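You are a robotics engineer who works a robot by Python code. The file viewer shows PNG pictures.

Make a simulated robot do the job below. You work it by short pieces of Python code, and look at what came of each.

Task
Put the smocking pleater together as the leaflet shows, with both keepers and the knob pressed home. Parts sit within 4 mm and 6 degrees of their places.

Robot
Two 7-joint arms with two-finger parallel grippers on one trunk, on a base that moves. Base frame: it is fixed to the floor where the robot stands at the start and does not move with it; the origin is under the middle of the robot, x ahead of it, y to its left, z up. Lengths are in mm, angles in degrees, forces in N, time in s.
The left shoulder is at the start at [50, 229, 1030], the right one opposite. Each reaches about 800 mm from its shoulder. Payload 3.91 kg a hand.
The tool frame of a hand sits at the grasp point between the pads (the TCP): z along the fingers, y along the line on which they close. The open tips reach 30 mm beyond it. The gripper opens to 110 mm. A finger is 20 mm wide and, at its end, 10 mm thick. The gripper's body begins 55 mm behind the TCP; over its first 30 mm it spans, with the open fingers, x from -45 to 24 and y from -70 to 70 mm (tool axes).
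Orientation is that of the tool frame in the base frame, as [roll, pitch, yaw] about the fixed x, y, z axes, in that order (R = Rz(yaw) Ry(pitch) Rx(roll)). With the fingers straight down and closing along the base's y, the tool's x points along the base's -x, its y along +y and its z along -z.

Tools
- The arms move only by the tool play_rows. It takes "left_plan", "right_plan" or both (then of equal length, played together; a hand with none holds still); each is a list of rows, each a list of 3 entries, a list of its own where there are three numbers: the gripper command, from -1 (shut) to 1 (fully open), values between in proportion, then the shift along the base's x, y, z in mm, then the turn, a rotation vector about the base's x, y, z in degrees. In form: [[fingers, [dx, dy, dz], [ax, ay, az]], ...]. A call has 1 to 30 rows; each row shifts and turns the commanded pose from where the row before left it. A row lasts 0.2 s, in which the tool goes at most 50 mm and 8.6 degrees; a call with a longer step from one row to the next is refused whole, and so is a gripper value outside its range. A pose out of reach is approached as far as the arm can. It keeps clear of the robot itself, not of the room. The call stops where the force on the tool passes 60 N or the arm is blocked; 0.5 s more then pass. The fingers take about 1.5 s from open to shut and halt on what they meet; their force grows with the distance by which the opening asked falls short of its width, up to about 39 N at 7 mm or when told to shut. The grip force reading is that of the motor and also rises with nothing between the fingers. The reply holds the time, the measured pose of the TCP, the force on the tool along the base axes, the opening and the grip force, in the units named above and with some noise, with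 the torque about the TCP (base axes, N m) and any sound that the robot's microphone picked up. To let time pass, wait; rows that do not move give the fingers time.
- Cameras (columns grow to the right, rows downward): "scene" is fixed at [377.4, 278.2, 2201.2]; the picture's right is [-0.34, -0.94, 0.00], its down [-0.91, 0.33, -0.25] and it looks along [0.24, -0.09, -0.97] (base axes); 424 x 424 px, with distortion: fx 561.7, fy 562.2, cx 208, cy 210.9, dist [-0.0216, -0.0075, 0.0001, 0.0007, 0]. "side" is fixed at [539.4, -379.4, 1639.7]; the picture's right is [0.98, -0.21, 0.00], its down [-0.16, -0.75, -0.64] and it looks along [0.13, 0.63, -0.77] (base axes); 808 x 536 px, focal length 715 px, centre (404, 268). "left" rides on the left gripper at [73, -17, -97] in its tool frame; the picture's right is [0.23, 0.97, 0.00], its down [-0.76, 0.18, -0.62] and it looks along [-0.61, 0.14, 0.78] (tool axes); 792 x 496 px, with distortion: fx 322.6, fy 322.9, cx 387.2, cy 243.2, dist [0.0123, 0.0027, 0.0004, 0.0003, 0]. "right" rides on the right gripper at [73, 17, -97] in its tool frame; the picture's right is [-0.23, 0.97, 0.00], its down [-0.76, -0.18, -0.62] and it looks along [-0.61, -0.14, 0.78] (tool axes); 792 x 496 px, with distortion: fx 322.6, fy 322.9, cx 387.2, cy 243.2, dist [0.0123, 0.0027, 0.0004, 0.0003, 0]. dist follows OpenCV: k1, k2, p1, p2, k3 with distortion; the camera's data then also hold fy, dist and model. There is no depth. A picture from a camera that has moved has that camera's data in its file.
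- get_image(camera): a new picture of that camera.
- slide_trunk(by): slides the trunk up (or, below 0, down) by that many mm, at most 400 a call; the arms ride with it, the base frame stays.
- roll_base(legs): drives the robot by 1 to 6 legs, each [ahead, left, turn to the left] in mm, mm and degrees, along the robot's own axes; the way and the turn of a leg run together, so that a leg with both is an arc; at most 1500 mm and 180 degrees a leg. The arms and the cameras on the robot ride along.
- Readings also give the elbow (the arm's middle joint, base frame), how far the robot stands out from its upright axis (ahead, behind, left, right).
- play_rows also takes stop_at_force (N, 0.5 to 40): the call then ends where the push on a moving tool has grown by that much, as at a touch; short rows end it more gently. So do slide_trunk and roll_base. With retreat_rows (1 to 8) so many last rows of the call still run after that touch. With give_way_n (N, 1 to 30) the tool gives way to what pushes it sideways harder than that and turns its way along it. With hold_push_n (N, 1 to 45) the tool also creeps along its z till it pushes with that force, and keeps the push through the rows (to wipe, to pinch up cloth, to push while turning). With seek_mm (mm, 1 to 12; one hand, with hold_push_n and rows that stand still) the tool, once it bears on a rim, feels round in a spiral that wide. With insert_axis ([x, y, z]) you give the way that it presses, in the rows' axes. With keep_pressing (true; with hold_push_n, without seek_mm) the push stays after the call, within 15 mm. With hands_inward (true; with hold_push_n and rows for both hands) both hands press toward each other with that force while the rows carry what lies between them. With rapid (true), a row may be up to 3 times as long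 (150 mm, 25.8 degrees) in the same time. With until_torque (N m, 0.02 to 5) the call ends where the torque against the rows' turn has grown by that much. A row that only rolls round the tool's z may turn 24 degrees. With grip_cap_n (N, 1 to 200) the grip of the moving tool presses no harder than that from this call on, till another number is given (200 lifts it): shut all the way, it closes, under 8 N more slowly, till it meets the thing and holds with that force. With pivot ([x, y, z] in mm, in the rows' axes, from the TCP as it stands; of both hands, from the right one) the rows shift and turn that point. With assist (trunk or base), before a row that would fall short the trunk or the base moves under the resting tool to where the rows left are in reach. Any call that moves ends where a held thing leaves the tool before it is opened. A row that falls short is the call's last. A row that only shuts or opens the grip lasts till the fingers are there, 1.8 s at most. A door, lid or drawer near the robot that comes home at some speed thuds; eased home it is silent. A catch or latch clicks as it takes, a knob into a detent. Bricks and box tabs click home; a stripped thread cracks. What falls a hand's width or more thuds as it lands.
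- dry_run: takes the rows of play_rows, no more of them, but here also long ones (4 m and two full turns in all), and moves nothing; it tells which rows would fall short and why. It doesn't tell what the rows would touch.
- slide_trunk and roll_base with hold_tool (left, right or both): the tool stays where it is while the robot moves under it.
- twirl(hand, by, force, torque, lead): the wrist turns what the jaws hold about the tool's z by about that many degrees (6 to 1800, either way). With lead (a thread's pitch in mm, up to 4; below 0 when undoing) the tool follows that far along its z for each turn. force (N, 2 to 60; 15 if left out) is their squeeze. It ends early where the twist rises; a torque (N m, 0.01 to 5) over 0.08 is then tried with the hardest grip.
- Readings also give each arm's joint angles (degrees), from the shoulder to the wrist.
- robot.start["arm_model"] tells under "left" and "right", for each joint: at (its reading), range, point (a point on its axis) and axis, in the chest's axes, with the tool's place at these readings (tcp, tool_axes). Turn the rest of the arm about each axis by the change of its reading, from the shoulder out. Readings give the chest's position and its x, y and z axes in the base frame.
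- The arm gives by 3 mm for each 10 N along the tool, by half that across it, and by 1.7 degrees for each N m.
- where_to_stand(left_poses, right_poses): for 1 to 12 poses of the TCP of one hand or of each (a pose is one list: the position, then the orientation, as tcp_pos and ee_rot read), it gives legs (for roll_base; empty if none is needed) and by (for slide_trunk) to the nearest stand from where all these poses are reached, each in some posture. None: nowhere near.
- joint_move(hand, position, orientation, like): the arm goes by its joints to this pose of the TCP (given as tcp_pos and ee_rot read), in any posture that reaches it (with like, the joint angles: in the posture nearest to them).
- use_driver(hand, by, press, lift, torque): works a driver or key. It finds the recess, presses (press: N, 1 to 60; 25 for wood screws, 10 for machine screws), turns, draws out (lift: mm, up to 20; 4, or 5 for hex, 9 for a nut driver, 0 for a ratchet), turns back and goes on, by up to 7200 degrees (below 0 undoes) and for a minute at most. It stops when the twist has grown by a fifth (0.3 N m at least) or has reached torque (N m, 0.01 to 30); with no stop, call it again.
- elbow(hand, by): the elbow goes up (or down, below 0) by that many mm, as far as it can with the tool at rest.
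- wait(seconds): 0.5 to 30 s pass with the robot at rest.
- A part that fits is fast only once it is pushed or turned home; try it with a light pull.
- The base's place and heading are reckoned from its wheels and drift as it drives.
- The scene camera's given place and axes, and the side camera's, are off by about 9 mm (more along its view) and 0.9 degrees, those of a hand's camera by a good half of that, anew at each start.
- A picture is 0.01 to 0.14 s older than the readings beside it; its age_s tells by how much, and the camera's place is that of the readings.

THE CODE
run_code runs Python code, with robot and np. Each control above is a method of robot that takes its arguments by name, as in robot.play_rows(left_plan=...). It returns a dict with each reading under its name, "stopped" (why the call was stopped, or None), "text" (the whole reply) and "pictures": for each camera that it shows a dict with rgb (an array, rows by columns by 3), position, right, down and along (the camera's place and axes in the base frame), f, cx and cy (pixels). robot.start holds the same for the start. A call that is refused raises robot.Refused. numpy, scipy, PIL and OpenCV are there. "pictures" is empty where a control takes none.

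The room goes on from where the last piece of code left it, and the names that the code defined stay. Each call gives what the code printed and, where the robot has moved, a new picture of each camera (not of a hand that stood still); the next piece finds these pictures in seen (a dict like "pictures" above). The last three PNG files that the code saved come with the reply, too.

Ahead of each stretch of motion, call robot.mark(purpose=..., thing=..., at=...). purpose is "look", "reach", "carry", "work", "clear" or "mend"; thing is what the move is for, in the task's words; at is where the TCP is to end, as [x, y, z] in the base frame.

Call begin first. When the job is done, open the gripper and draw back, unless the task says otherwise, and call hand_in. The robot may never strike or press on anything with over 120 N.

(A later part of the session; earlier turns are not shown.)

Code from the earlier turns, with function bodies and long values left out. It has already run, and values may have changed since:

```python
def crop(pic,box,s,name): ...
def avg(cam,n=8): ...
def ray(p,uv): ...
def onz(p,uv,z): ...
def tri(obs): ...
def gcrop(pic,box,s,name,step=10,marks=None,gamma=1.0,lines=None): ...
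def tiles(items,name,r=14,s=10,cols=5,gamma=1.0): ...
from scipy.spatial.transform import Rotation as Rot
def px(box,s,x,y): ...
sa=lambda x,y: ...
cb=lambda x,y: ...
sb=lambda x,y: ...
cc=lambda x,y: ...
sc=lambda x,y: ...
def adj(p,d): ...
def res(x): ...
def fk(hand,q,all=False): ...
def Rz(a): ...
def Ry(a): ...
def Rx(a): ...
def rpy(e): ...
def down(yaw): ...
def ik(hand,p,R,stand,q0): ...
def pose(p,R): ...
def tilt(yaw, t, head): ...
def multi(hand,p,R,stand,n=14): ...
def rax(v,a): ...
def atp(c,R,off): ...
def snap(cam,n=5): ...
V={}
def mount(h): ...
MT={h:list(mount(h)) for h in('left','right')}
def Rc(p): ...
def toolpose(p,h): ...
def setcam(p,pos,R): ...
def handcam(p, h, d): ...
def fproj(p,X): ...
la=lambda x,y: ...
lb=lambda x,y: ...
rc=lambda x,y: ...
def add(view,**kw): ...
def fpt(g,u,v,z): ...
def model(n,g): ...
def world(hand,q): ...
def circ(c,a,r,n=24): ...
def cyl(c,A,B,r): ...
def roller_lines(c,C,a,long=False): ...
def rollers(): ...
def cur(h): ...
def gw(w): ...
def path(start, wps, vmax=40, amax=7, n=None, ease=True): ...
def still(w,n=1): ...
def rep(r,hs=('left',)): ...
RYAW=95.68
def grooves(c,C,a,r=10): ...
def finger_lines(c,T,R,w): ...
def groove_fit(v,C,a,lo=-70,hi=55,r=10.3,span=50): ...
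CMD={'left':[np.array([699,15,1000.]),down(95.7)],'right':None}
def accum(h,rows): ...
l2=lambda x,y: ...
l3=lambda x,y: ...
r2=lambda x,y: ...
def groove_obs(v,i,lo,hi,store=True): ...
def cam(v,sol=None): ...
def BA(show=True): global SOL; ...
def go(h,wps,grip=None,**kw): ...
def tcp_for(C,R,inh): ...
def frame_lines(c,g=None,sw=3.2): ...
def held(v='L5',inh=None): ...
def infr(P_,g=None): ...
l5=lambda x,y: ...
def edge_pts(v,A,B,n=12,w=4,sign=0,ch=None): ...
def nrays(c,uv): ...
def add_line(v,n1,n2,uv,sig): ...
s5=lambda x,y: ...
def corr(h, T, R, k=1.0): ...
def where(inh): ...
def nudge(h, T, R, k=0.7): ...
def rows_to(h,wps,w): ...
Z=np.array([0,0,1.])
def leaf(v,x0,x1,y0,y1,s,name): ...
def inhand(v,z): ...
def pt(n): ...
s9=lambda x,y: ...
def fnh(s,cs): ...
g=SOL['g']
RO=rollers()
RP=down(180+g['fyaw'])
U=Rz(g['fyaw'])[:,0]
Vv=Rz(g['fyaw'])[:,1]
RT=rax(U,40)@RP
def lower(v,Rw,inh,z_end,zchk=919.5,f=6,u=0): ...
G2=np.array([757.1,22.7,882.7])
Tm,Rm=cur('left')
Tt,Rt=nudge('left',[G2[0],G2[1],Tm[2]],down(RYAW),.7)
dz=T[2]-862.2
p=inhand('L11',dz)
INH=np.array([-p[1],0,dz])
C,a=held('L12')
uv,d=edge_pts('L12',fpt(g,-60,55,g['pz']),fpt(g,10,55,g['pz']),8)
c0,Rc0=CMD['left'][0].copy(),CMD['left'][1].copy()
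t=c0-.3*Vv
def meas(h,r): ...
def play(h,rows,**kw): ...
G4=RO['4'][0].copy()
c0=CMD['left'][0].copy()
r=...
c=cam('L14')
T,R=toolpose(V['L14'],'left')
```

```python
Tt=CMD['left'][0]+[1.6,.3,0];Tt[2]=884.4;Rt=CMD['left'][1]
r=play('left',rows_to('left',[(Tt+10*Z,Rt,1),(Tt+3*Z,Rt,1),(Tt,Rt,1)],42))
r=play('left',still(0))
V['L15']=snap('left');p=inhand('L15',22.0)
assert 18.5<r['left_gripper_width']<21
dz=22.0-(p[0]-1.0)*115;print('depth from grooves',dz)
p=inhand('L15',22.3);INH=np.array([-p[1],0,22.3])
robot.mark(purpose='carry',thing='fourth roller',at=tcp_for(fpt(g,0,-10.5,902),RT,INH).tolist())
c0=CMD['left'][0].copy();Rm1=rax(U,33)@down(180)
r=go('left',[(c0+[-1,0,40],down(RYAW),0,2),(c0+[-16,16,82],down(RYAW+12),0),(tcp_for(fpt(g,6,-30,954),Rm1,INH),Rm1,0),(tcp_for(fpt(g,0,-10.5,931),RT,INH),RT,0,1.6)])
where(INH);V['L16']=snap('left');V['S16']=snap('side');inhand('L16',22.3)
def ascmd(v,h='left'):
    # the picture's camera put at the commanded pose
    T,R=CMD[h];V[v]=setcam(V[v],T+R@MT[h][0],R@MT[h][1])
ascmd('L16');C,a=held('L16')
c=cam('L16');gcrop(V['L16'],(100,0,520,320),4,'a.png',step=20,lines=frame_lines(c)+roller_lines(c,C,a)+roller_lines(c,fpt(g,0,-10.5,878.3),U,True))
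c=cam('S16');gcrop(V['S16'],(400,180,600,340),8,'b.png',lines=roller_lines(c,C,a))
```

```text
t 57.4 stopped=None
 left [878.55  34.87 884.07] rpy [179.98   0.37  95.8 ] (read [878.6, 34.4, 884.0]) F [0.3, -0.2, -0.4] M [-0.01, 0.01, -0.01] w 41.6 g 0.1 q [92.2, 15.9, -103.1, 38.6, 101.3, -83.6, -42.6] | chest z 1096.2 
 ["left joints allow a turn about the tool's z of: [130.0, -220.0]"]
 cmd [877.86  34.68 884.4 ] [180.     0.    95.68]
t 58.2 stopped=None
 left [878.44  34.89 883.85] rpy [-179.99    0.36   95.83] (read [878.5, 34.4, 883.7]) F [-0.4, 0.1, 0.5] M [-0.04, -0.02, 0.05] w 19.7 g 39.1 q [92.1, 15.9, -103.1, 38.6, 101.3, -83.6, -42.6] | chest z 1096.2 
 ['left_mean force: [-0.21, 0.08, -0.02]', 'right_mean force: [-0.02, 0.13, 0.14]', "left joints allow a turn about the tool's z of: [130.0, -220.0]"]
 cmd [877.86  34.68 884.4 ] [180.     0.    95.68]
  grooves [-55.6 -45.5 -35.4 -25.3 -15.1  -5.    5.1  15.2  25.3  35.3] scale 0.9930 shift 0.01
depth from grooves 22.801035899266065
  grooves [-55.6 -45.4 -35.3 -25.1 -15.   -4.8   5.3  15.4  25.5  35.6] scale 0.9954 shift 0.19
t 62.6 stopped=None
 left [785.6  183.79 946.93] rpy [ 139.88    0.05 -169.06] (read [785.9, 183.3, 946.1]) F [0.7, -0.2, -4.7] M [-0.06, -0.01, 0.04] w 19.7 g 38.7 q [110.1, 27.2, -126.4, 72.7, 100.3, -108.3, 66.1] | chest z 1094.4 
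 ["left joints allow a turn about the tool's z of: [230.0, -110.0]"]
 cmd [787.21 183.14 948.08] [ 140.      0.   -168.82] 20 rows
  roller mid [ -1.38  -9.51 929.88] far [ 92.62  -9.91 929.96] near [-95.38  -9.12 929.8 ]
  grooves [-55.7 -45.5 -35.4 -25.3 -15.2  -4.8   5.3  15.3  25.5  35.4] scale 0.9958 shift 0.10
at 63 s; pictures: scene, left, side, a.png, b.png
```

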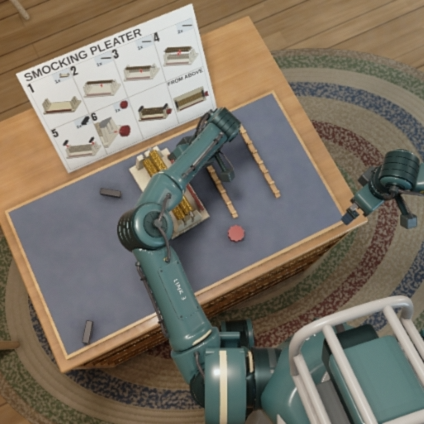

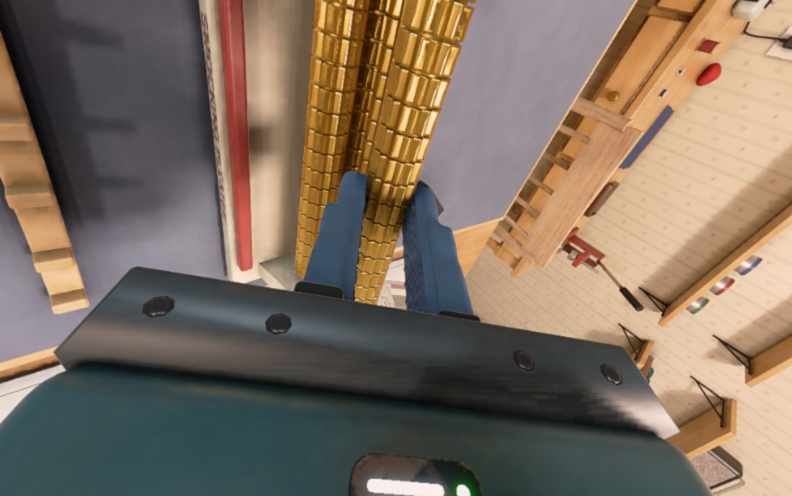

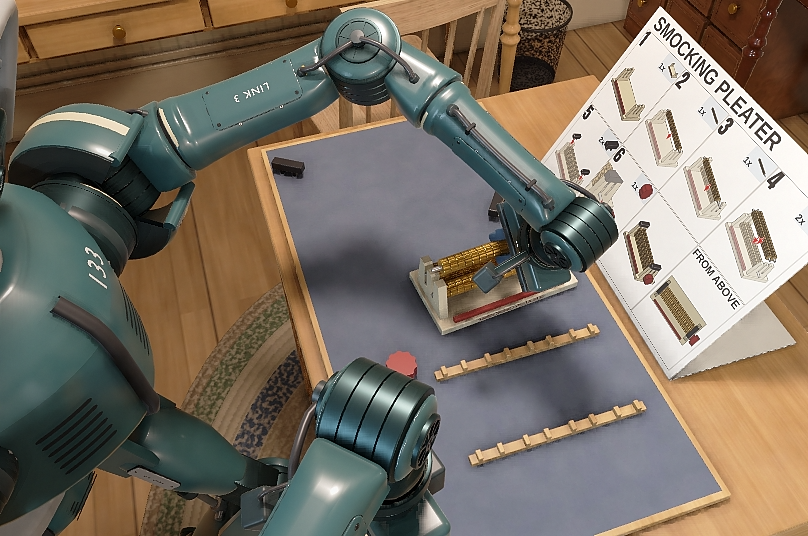

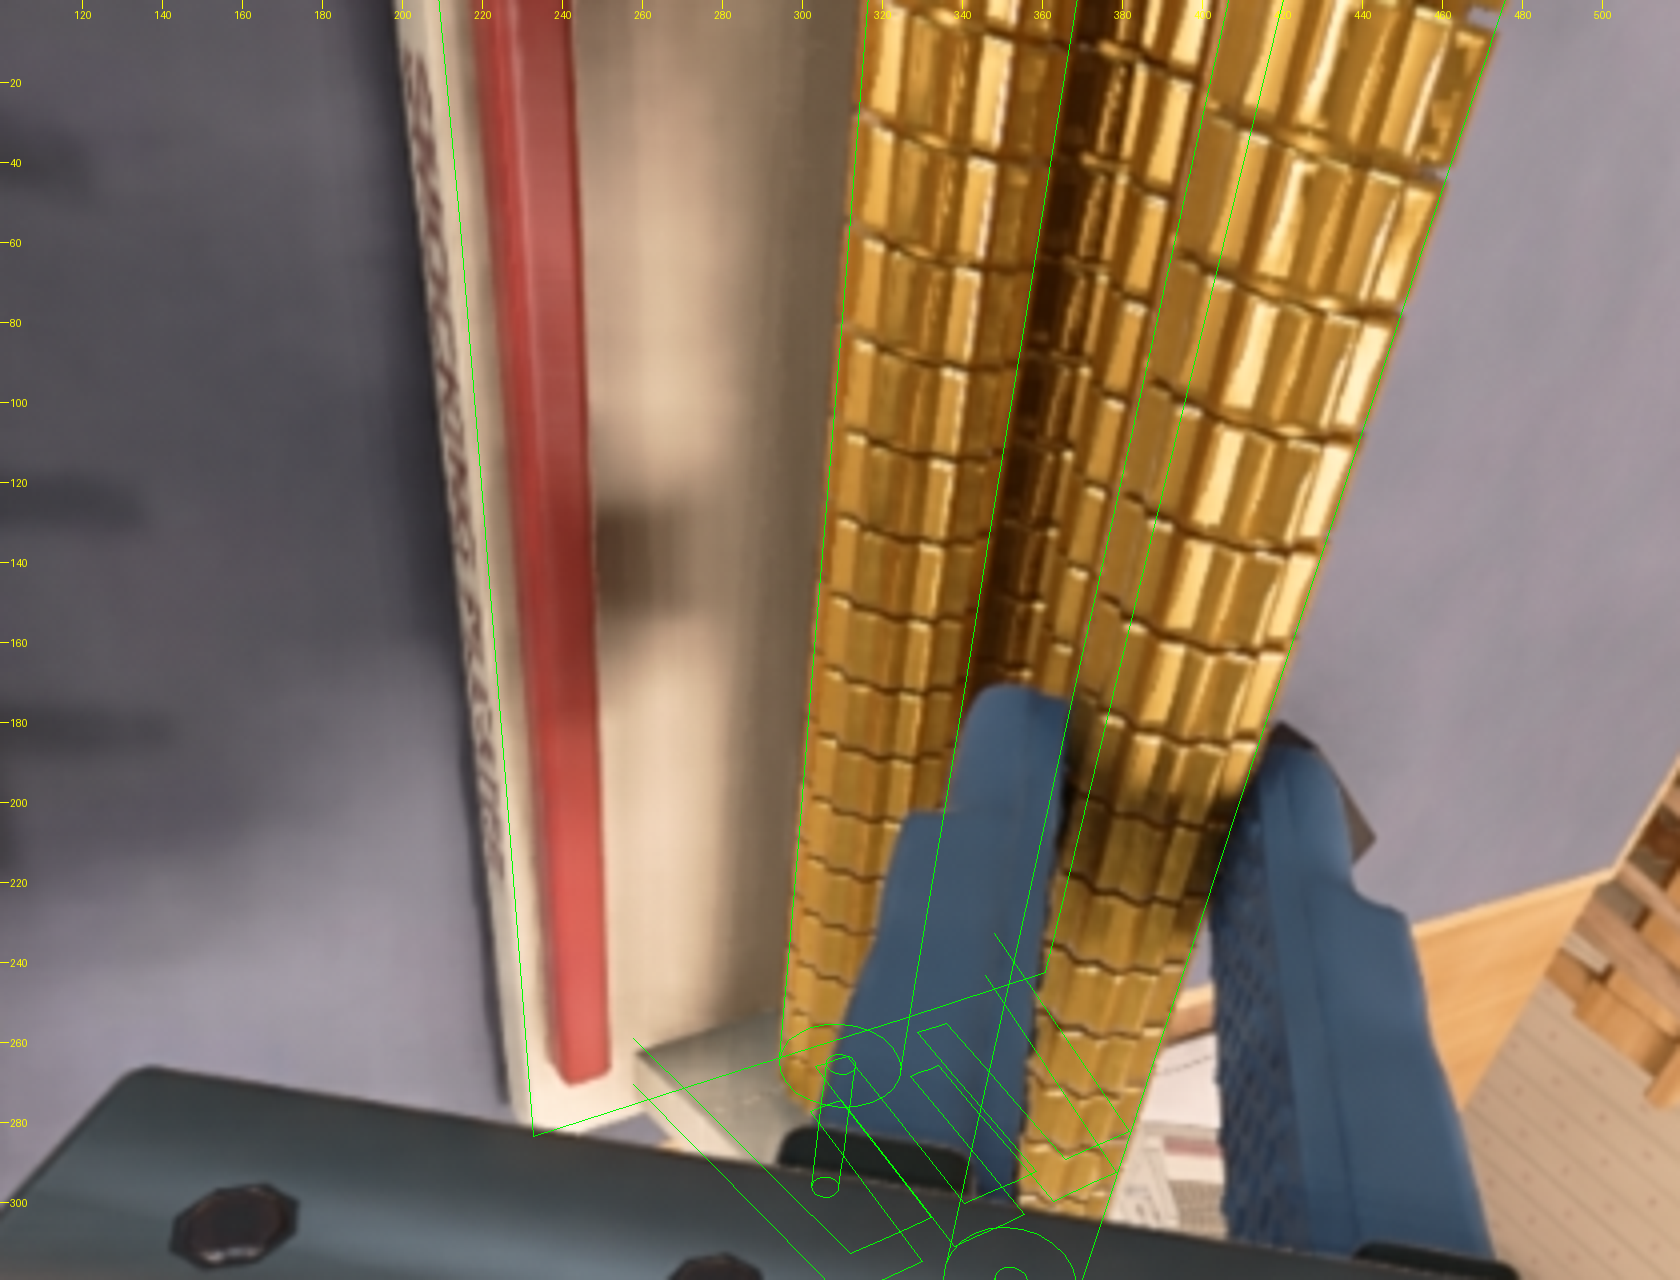

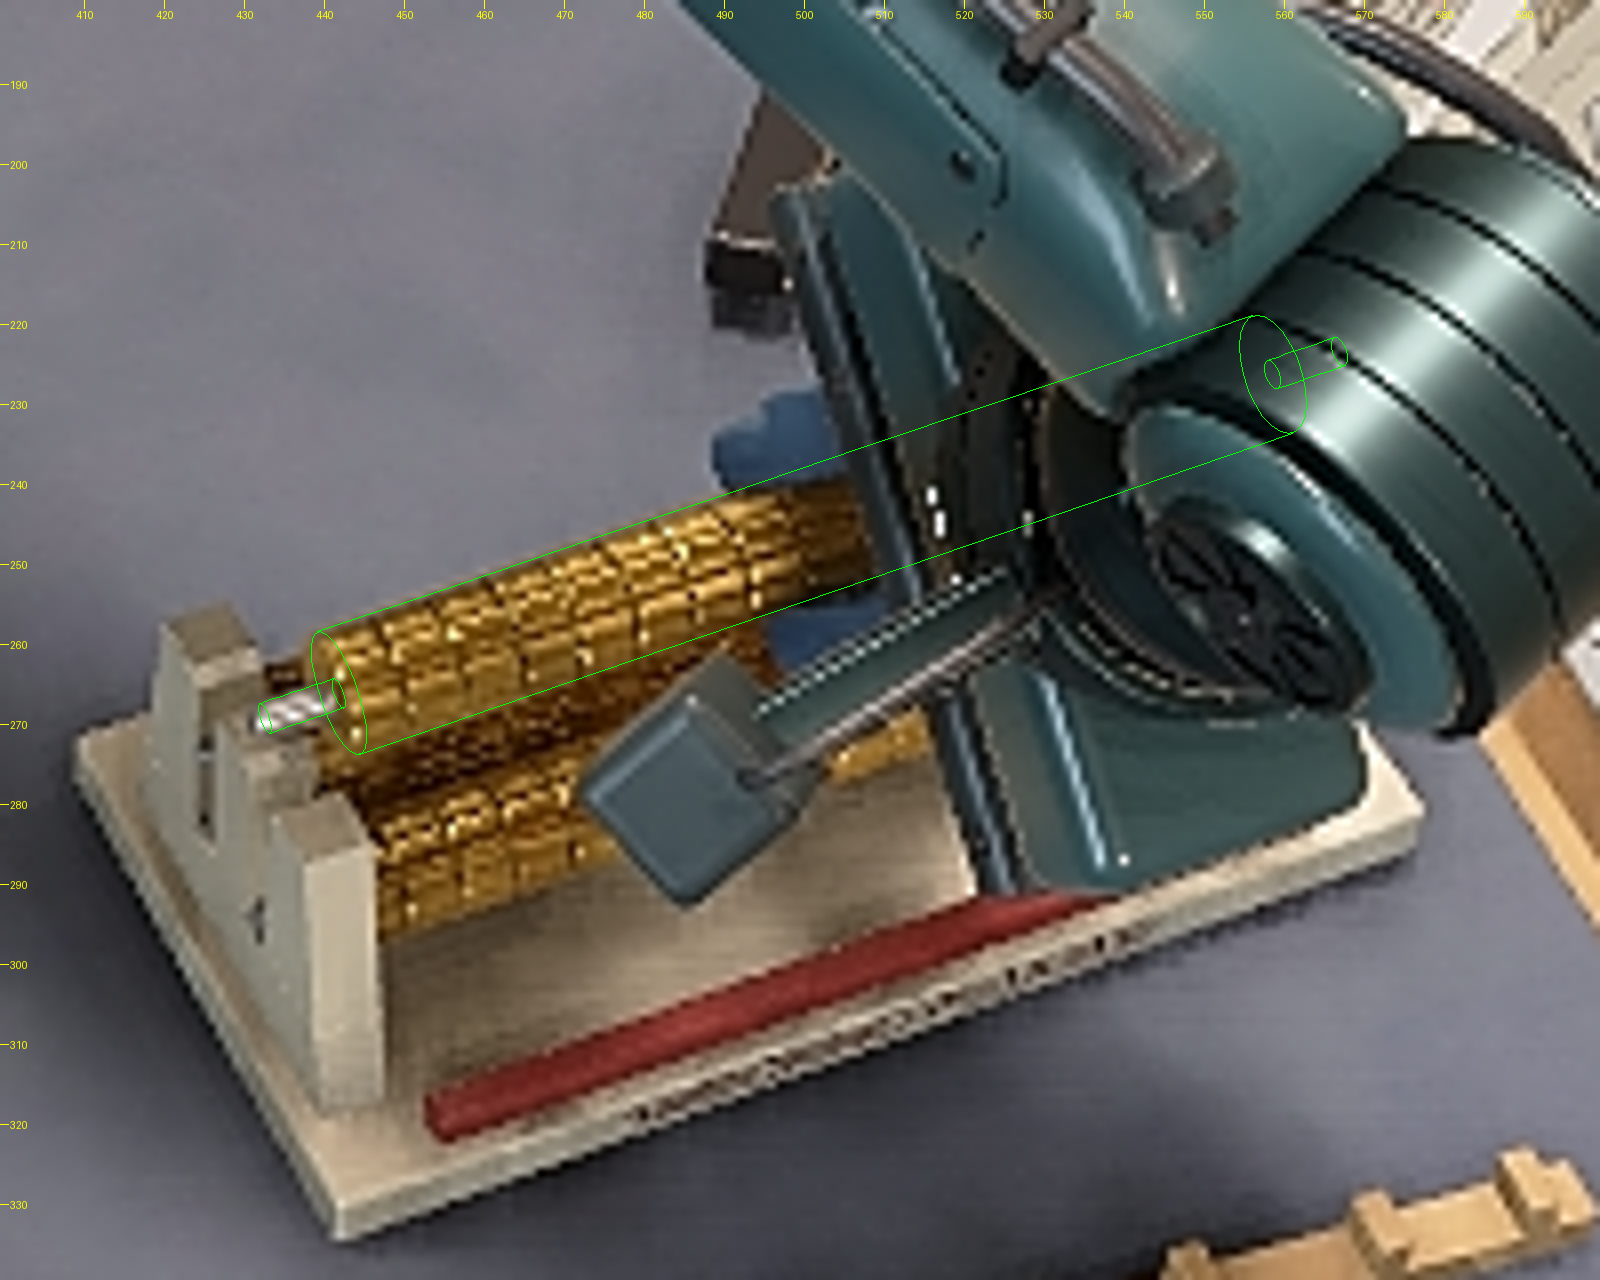

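```python
c0,Rc0=CMD['left'][0].copy(),CMD['left'][1].copy()
t=c0+.9*U-.1*Vv
r=play('left',rows_to('left',[(t-3*Z,Rc0,1),(t-32*Z,Rc0,7)],0),stop_at_force=6);where(INH)
```

```text
t 65.1 stopped=stopped in row 8 (left hand): the force on the tool changed by as much as was asked; the commanded pose now lies on the row's line, as far along as the tool got
 left [787.76 182.2  919.26] rpy [ 139.83   -0.05 -169.18] (read [787.3, 181.9, 919.2]) F [-0.3, 0.6, -2.3] M [0.0, 0.03, 0.03] w 19.7 g 39.3 q [106.6, 26.6, -126.3, 71.5, 98.9, -106.1, 66.8] | chest z 1094.4 
 ["left joints allow a turn about the tool's z of: [240.0, -100.0]", "stopped in row 8 (left hand): the force on the tool changed by as much as was asked; the commanded pose now lies on the row's line, as far along as the tool got"]
 cmd [788.11 183.22 919.23] [ 140.      0.   -168.82]
  roller mid [  0.44 -11.48 902.22] far [ 94.44 -12.08 902.14] near [-93.56 -10.89 902.31]
at 65 s; pictures: scene, left, side
```

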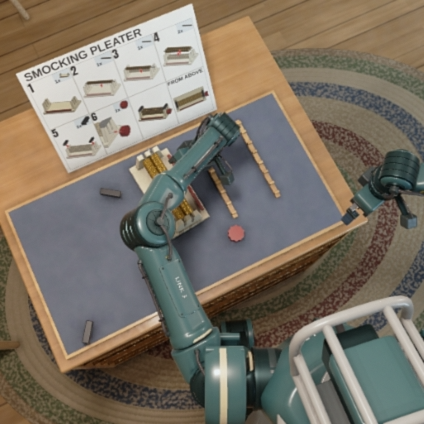

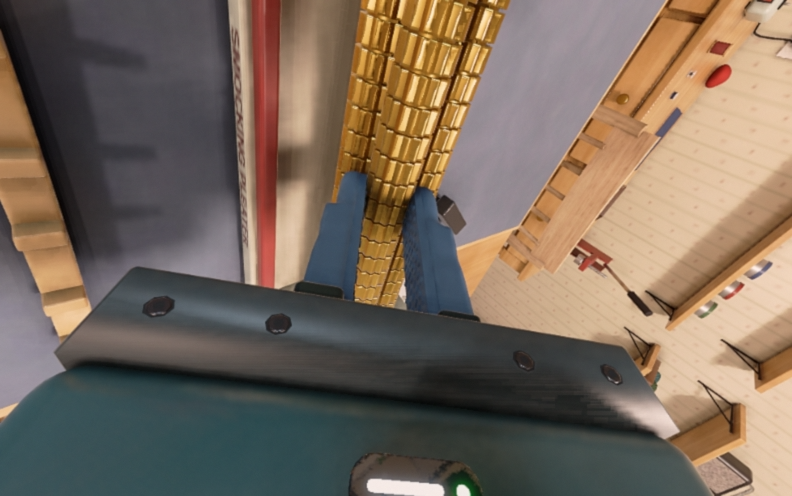

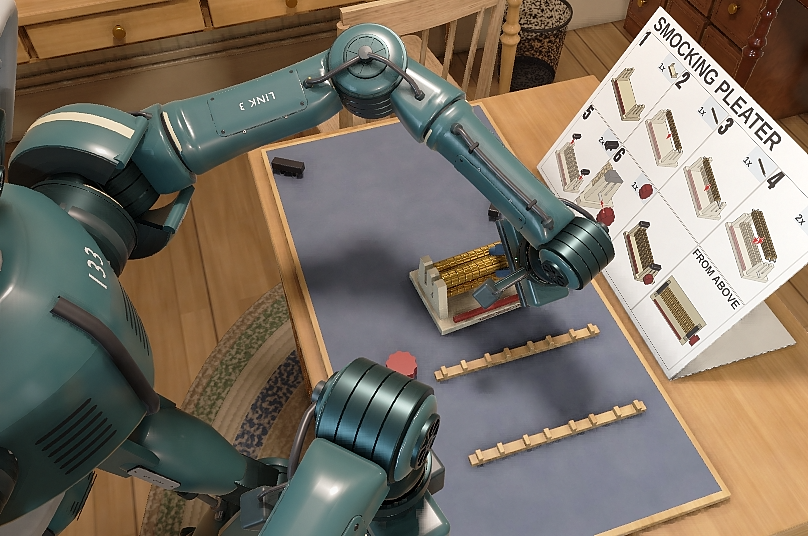

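```python
k1o={'a':{'L12':l5(1341,1006),'L5':l5(1313,940),'L1':la(1058,820),'S':sc(1243,599)},
'b':{'L12':l5(1404,968),'L5':l5(1373,908),'L1':la(1092,772),'S':sc(1294,603)}}
k1o={'a':{'L12':l5(1341,1006),'L5':l5(1313,940),'L1':la(1058,820),'S':sc(1294,603)},
'b':{'L12':l5(1404,968),'L5':l5(1373,908),'L1':la(1092,772),'S':sc(1243,599)},
'c':{'L12':l5(1499,1121),'L5':l5(1466,1055),'L1':la(1277,851),'S':sc(1283,489)},
'd':{'L12':l5(1437,1149),'L5':l5(1407,1083),'L1':la(1236,905),'S':sc(1329,494)}}
K1={}
for k,o in k1o.items():
    K1[k],e=tri([(cam(v),uv) for v,uv in o.items()]);print(k,K1[k],e)
cK=np.mean(list(K1.values()),0);dK=(K1['c']+K1['d']-K1['a']-K1['b'])/2;print(cK,np.linalg.norm(dK),np.degrees(np.arctan2(dK[1],dK[0])),np.linalg.norm(K1['a']-K1['b']))
k2=[onz(cam('S'),sc(*p),866.5) for p in((174,336),(319,362),(305,389),(158,362))];print(k2,np.mean(k2,0));d2=(k2[1]+k2[2]-k2[0]-k2[3])/2;print(np.linalg.norm(d2),np.degrees(np.arctan2(d2[1],d2[0])))
gcrop(V['S'],(262,148,314,186),24,'a.png',step=5,gamma=.5)
gcrop(V['L13'],(470,235,560,325),12,'b.png',step=10,gamma=.6)
leaf('L5',-420,-10,0,130,4,'c.png')
```

```text
a [822.64 320.82 864.48] [array([-1.7,  0.9]), array([ 0.2, -0.2]), array([0.5, 0.3]), array([-0.9,  0.4])]
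b [809.33 325.46 866.09] [array([-1.2,  1.4]), array([ 0.1, -1.1]), array([ 0.1, -0.5]), array([-0. , -0.3])]
c [834.46 368.96 864.85] [array([-1. ,  1.3]), array([-0.2, -0.9]), array([ 0.3, -0.2]), array([-0.4, -0.1])]
d [846.71 362.16 865.62] [array([-1.4,  1.9]), array([-0. , -0.5]), array([ 0.5, -0.4]), array([-0.6,  0.4])]
[828.28 344.35 865.26] 49.030987037079086 59.88476258443144 14.190483933153974
[array([506.94, 512.56, 866.5 ]), array([551.06, 489.97, 866.5 ]), array([545.19, 478.32, 866.5 ]), array([500.75, 501.28, 866.5 ])] [525.98 495.53 866.5 ]
49.791000461339124 -27.22011755463652
at 65 s; pictures: a.png, b.png, c.png
```

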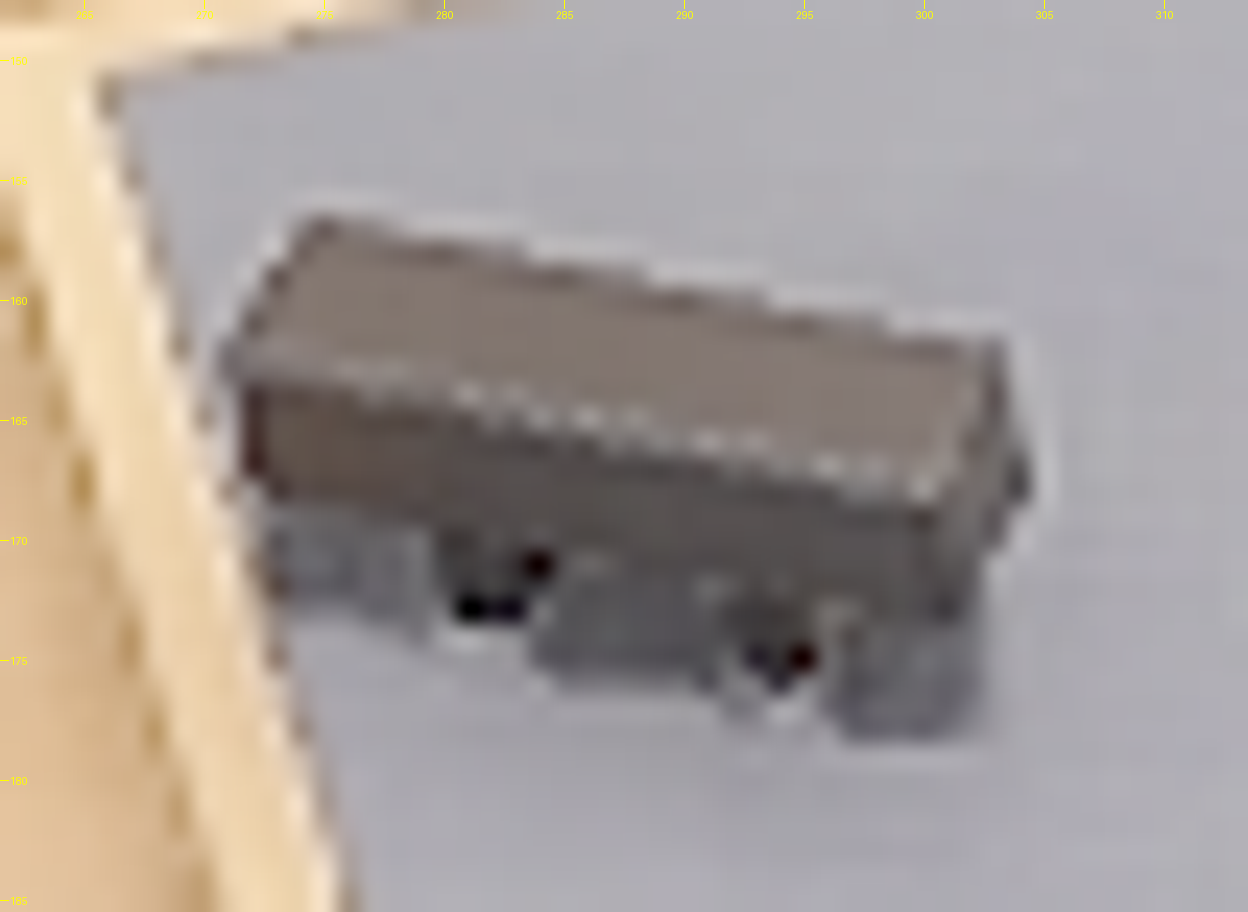

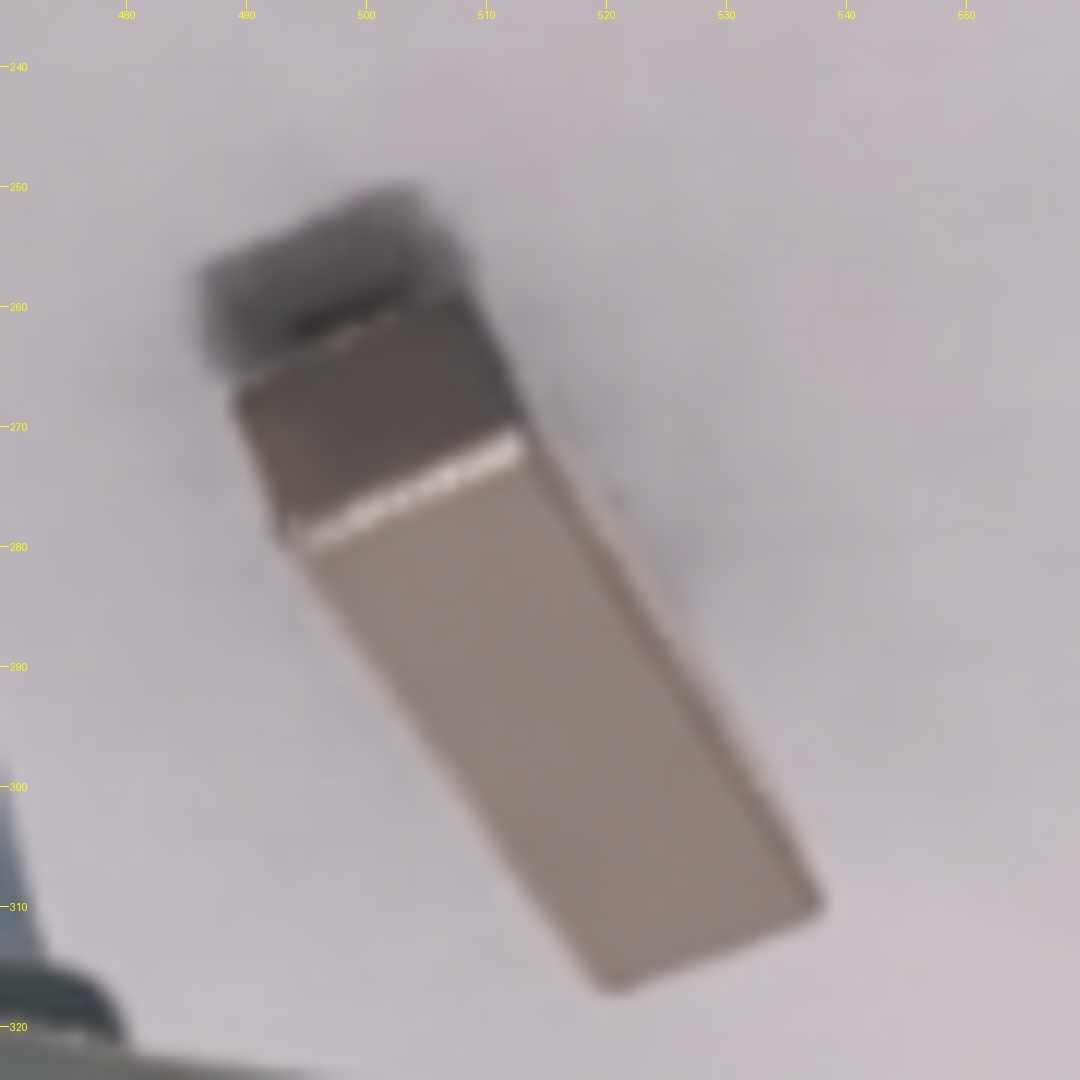

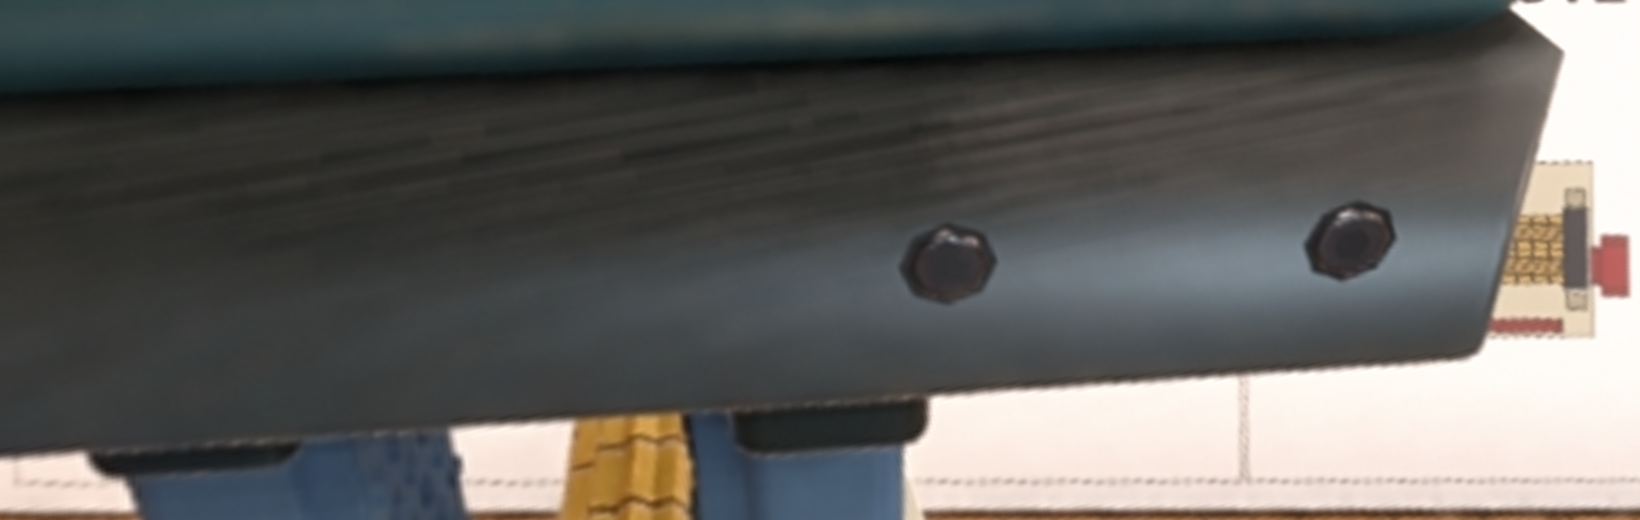

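```python
c0,R0_=CMD['left'][0].copy(),CMD['left'][1].copy()
robot.mark(purpose='clear',thing='fourth roller',at=(c0-R0_[:,2]*30).tolist())
r=play('left',still(29))
GK=np.array([828.2,344.0,884.3]);RK1=down(150)
robot.mark(purpose='reach',thing='first keeper',at=GK.tolist())
r=go('left',[(c0-R0_[:,2]*26,R0_,29,1.6),(c0+[6,-2,52],rax(U,28)@down(186),72),(fpt(g,35,55,975),rax(U,8)@down(165),72),(GK+[0,-6,62],down(151),72),(GK+32*Z,RK1,72,1.5)],amax=7.5)
V['L17']=snap('left');V['S17']=snap('side');V['C17']=snap('scene');ascmd('L17')
def box_lines(c,C,R,hx,hy,hz):
    s=[(-1,-1),(1,-1),(1,1),(-1,1),(-1,-1)];out=[]
    for z in(-hz,hz):out.append(fproj(c,np.array([C+R@[a*hx,b*hy,z] for a,b in s])))
    for a,b in s[:4]:out.append(fproj(c,np.array([C+R@[a*hx,b*hy,z] for z in(-hz,hz)])))
    return out
def keeper_lines(c,top,R):   # R: x across, y along, z down
    return box_lines(c,top+R@[0,0,6],R,7.5,25,6)+sum([box_lines(c,top+R@[0,s*10.5,17],R,6,3,5) for s in(1,-1)],[])
c=cam('L17');T,R=toolpose(V['L17'],'left')
gcrop(V['L17'],(280,90,500,260),7,'a.png',step=20,gamma=.7,lines=keeper_lines(c,np.array([828.2,344,865.3]),RK1)+finger_lines(c,T,R,72))
gcrop(V['L17'],(280,90,500,260),7,'b.png',step=20,gamma=.6)
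c=cam('S17');gcrop(V['S17'],(400,195,600,340),8,'c.png',lines=roller_lines(c,fpt(g,0,-10.5,899.3),U)+roller_lines(c,fpt(g,0,10.5,899.3),U))
```

```text
t 65.7 stopped=None
 left [787.28 182.74 919.76] rpy [ 140.06    0.41 -169.1 ] (read [786.5, 184.2, 920.0]) F [0.4, -0.1, 2.7] M [0.05, 0.05, -0.02] w 28.9 g 0.0 q [106.9, 27.1, -126.3, 72.3, 98.7, -105.8, 67.3] | chest z 1094.5 
 ['left_mean force: [0.26, -0.65, 0.23]', 'right_mean force: [0.17, -0.09, 0.1]', "left joints allow a turn about the tool's z of: [240.0, -100.0]"]
 cmd [788.11 183.22 919.23] [ 140.      0.   -168.82]
t 68.6 stopped=None
 left [827.25 343.32 914.86] rpy [-179.67    0.2   150.31] (read [827.4, 344.8, 916.5]) F [0.3, 0.9, 0.4] M [0.03, 0.01, -0.01] w 72.6 g 0.0 q [109.5, 65.7, -116.3, 77.4, 99.8, -83.5, -0.6] | chest z 1095.9 
 ["left joints allow a turn about the tool's z of: [170.0, -170.0]"]
 cmd [828.2 344.  916.3] [-180.    0.  150.] 12 rows
at 69 s; pictures: scene, left, side, a.png, b.png, c.png
```

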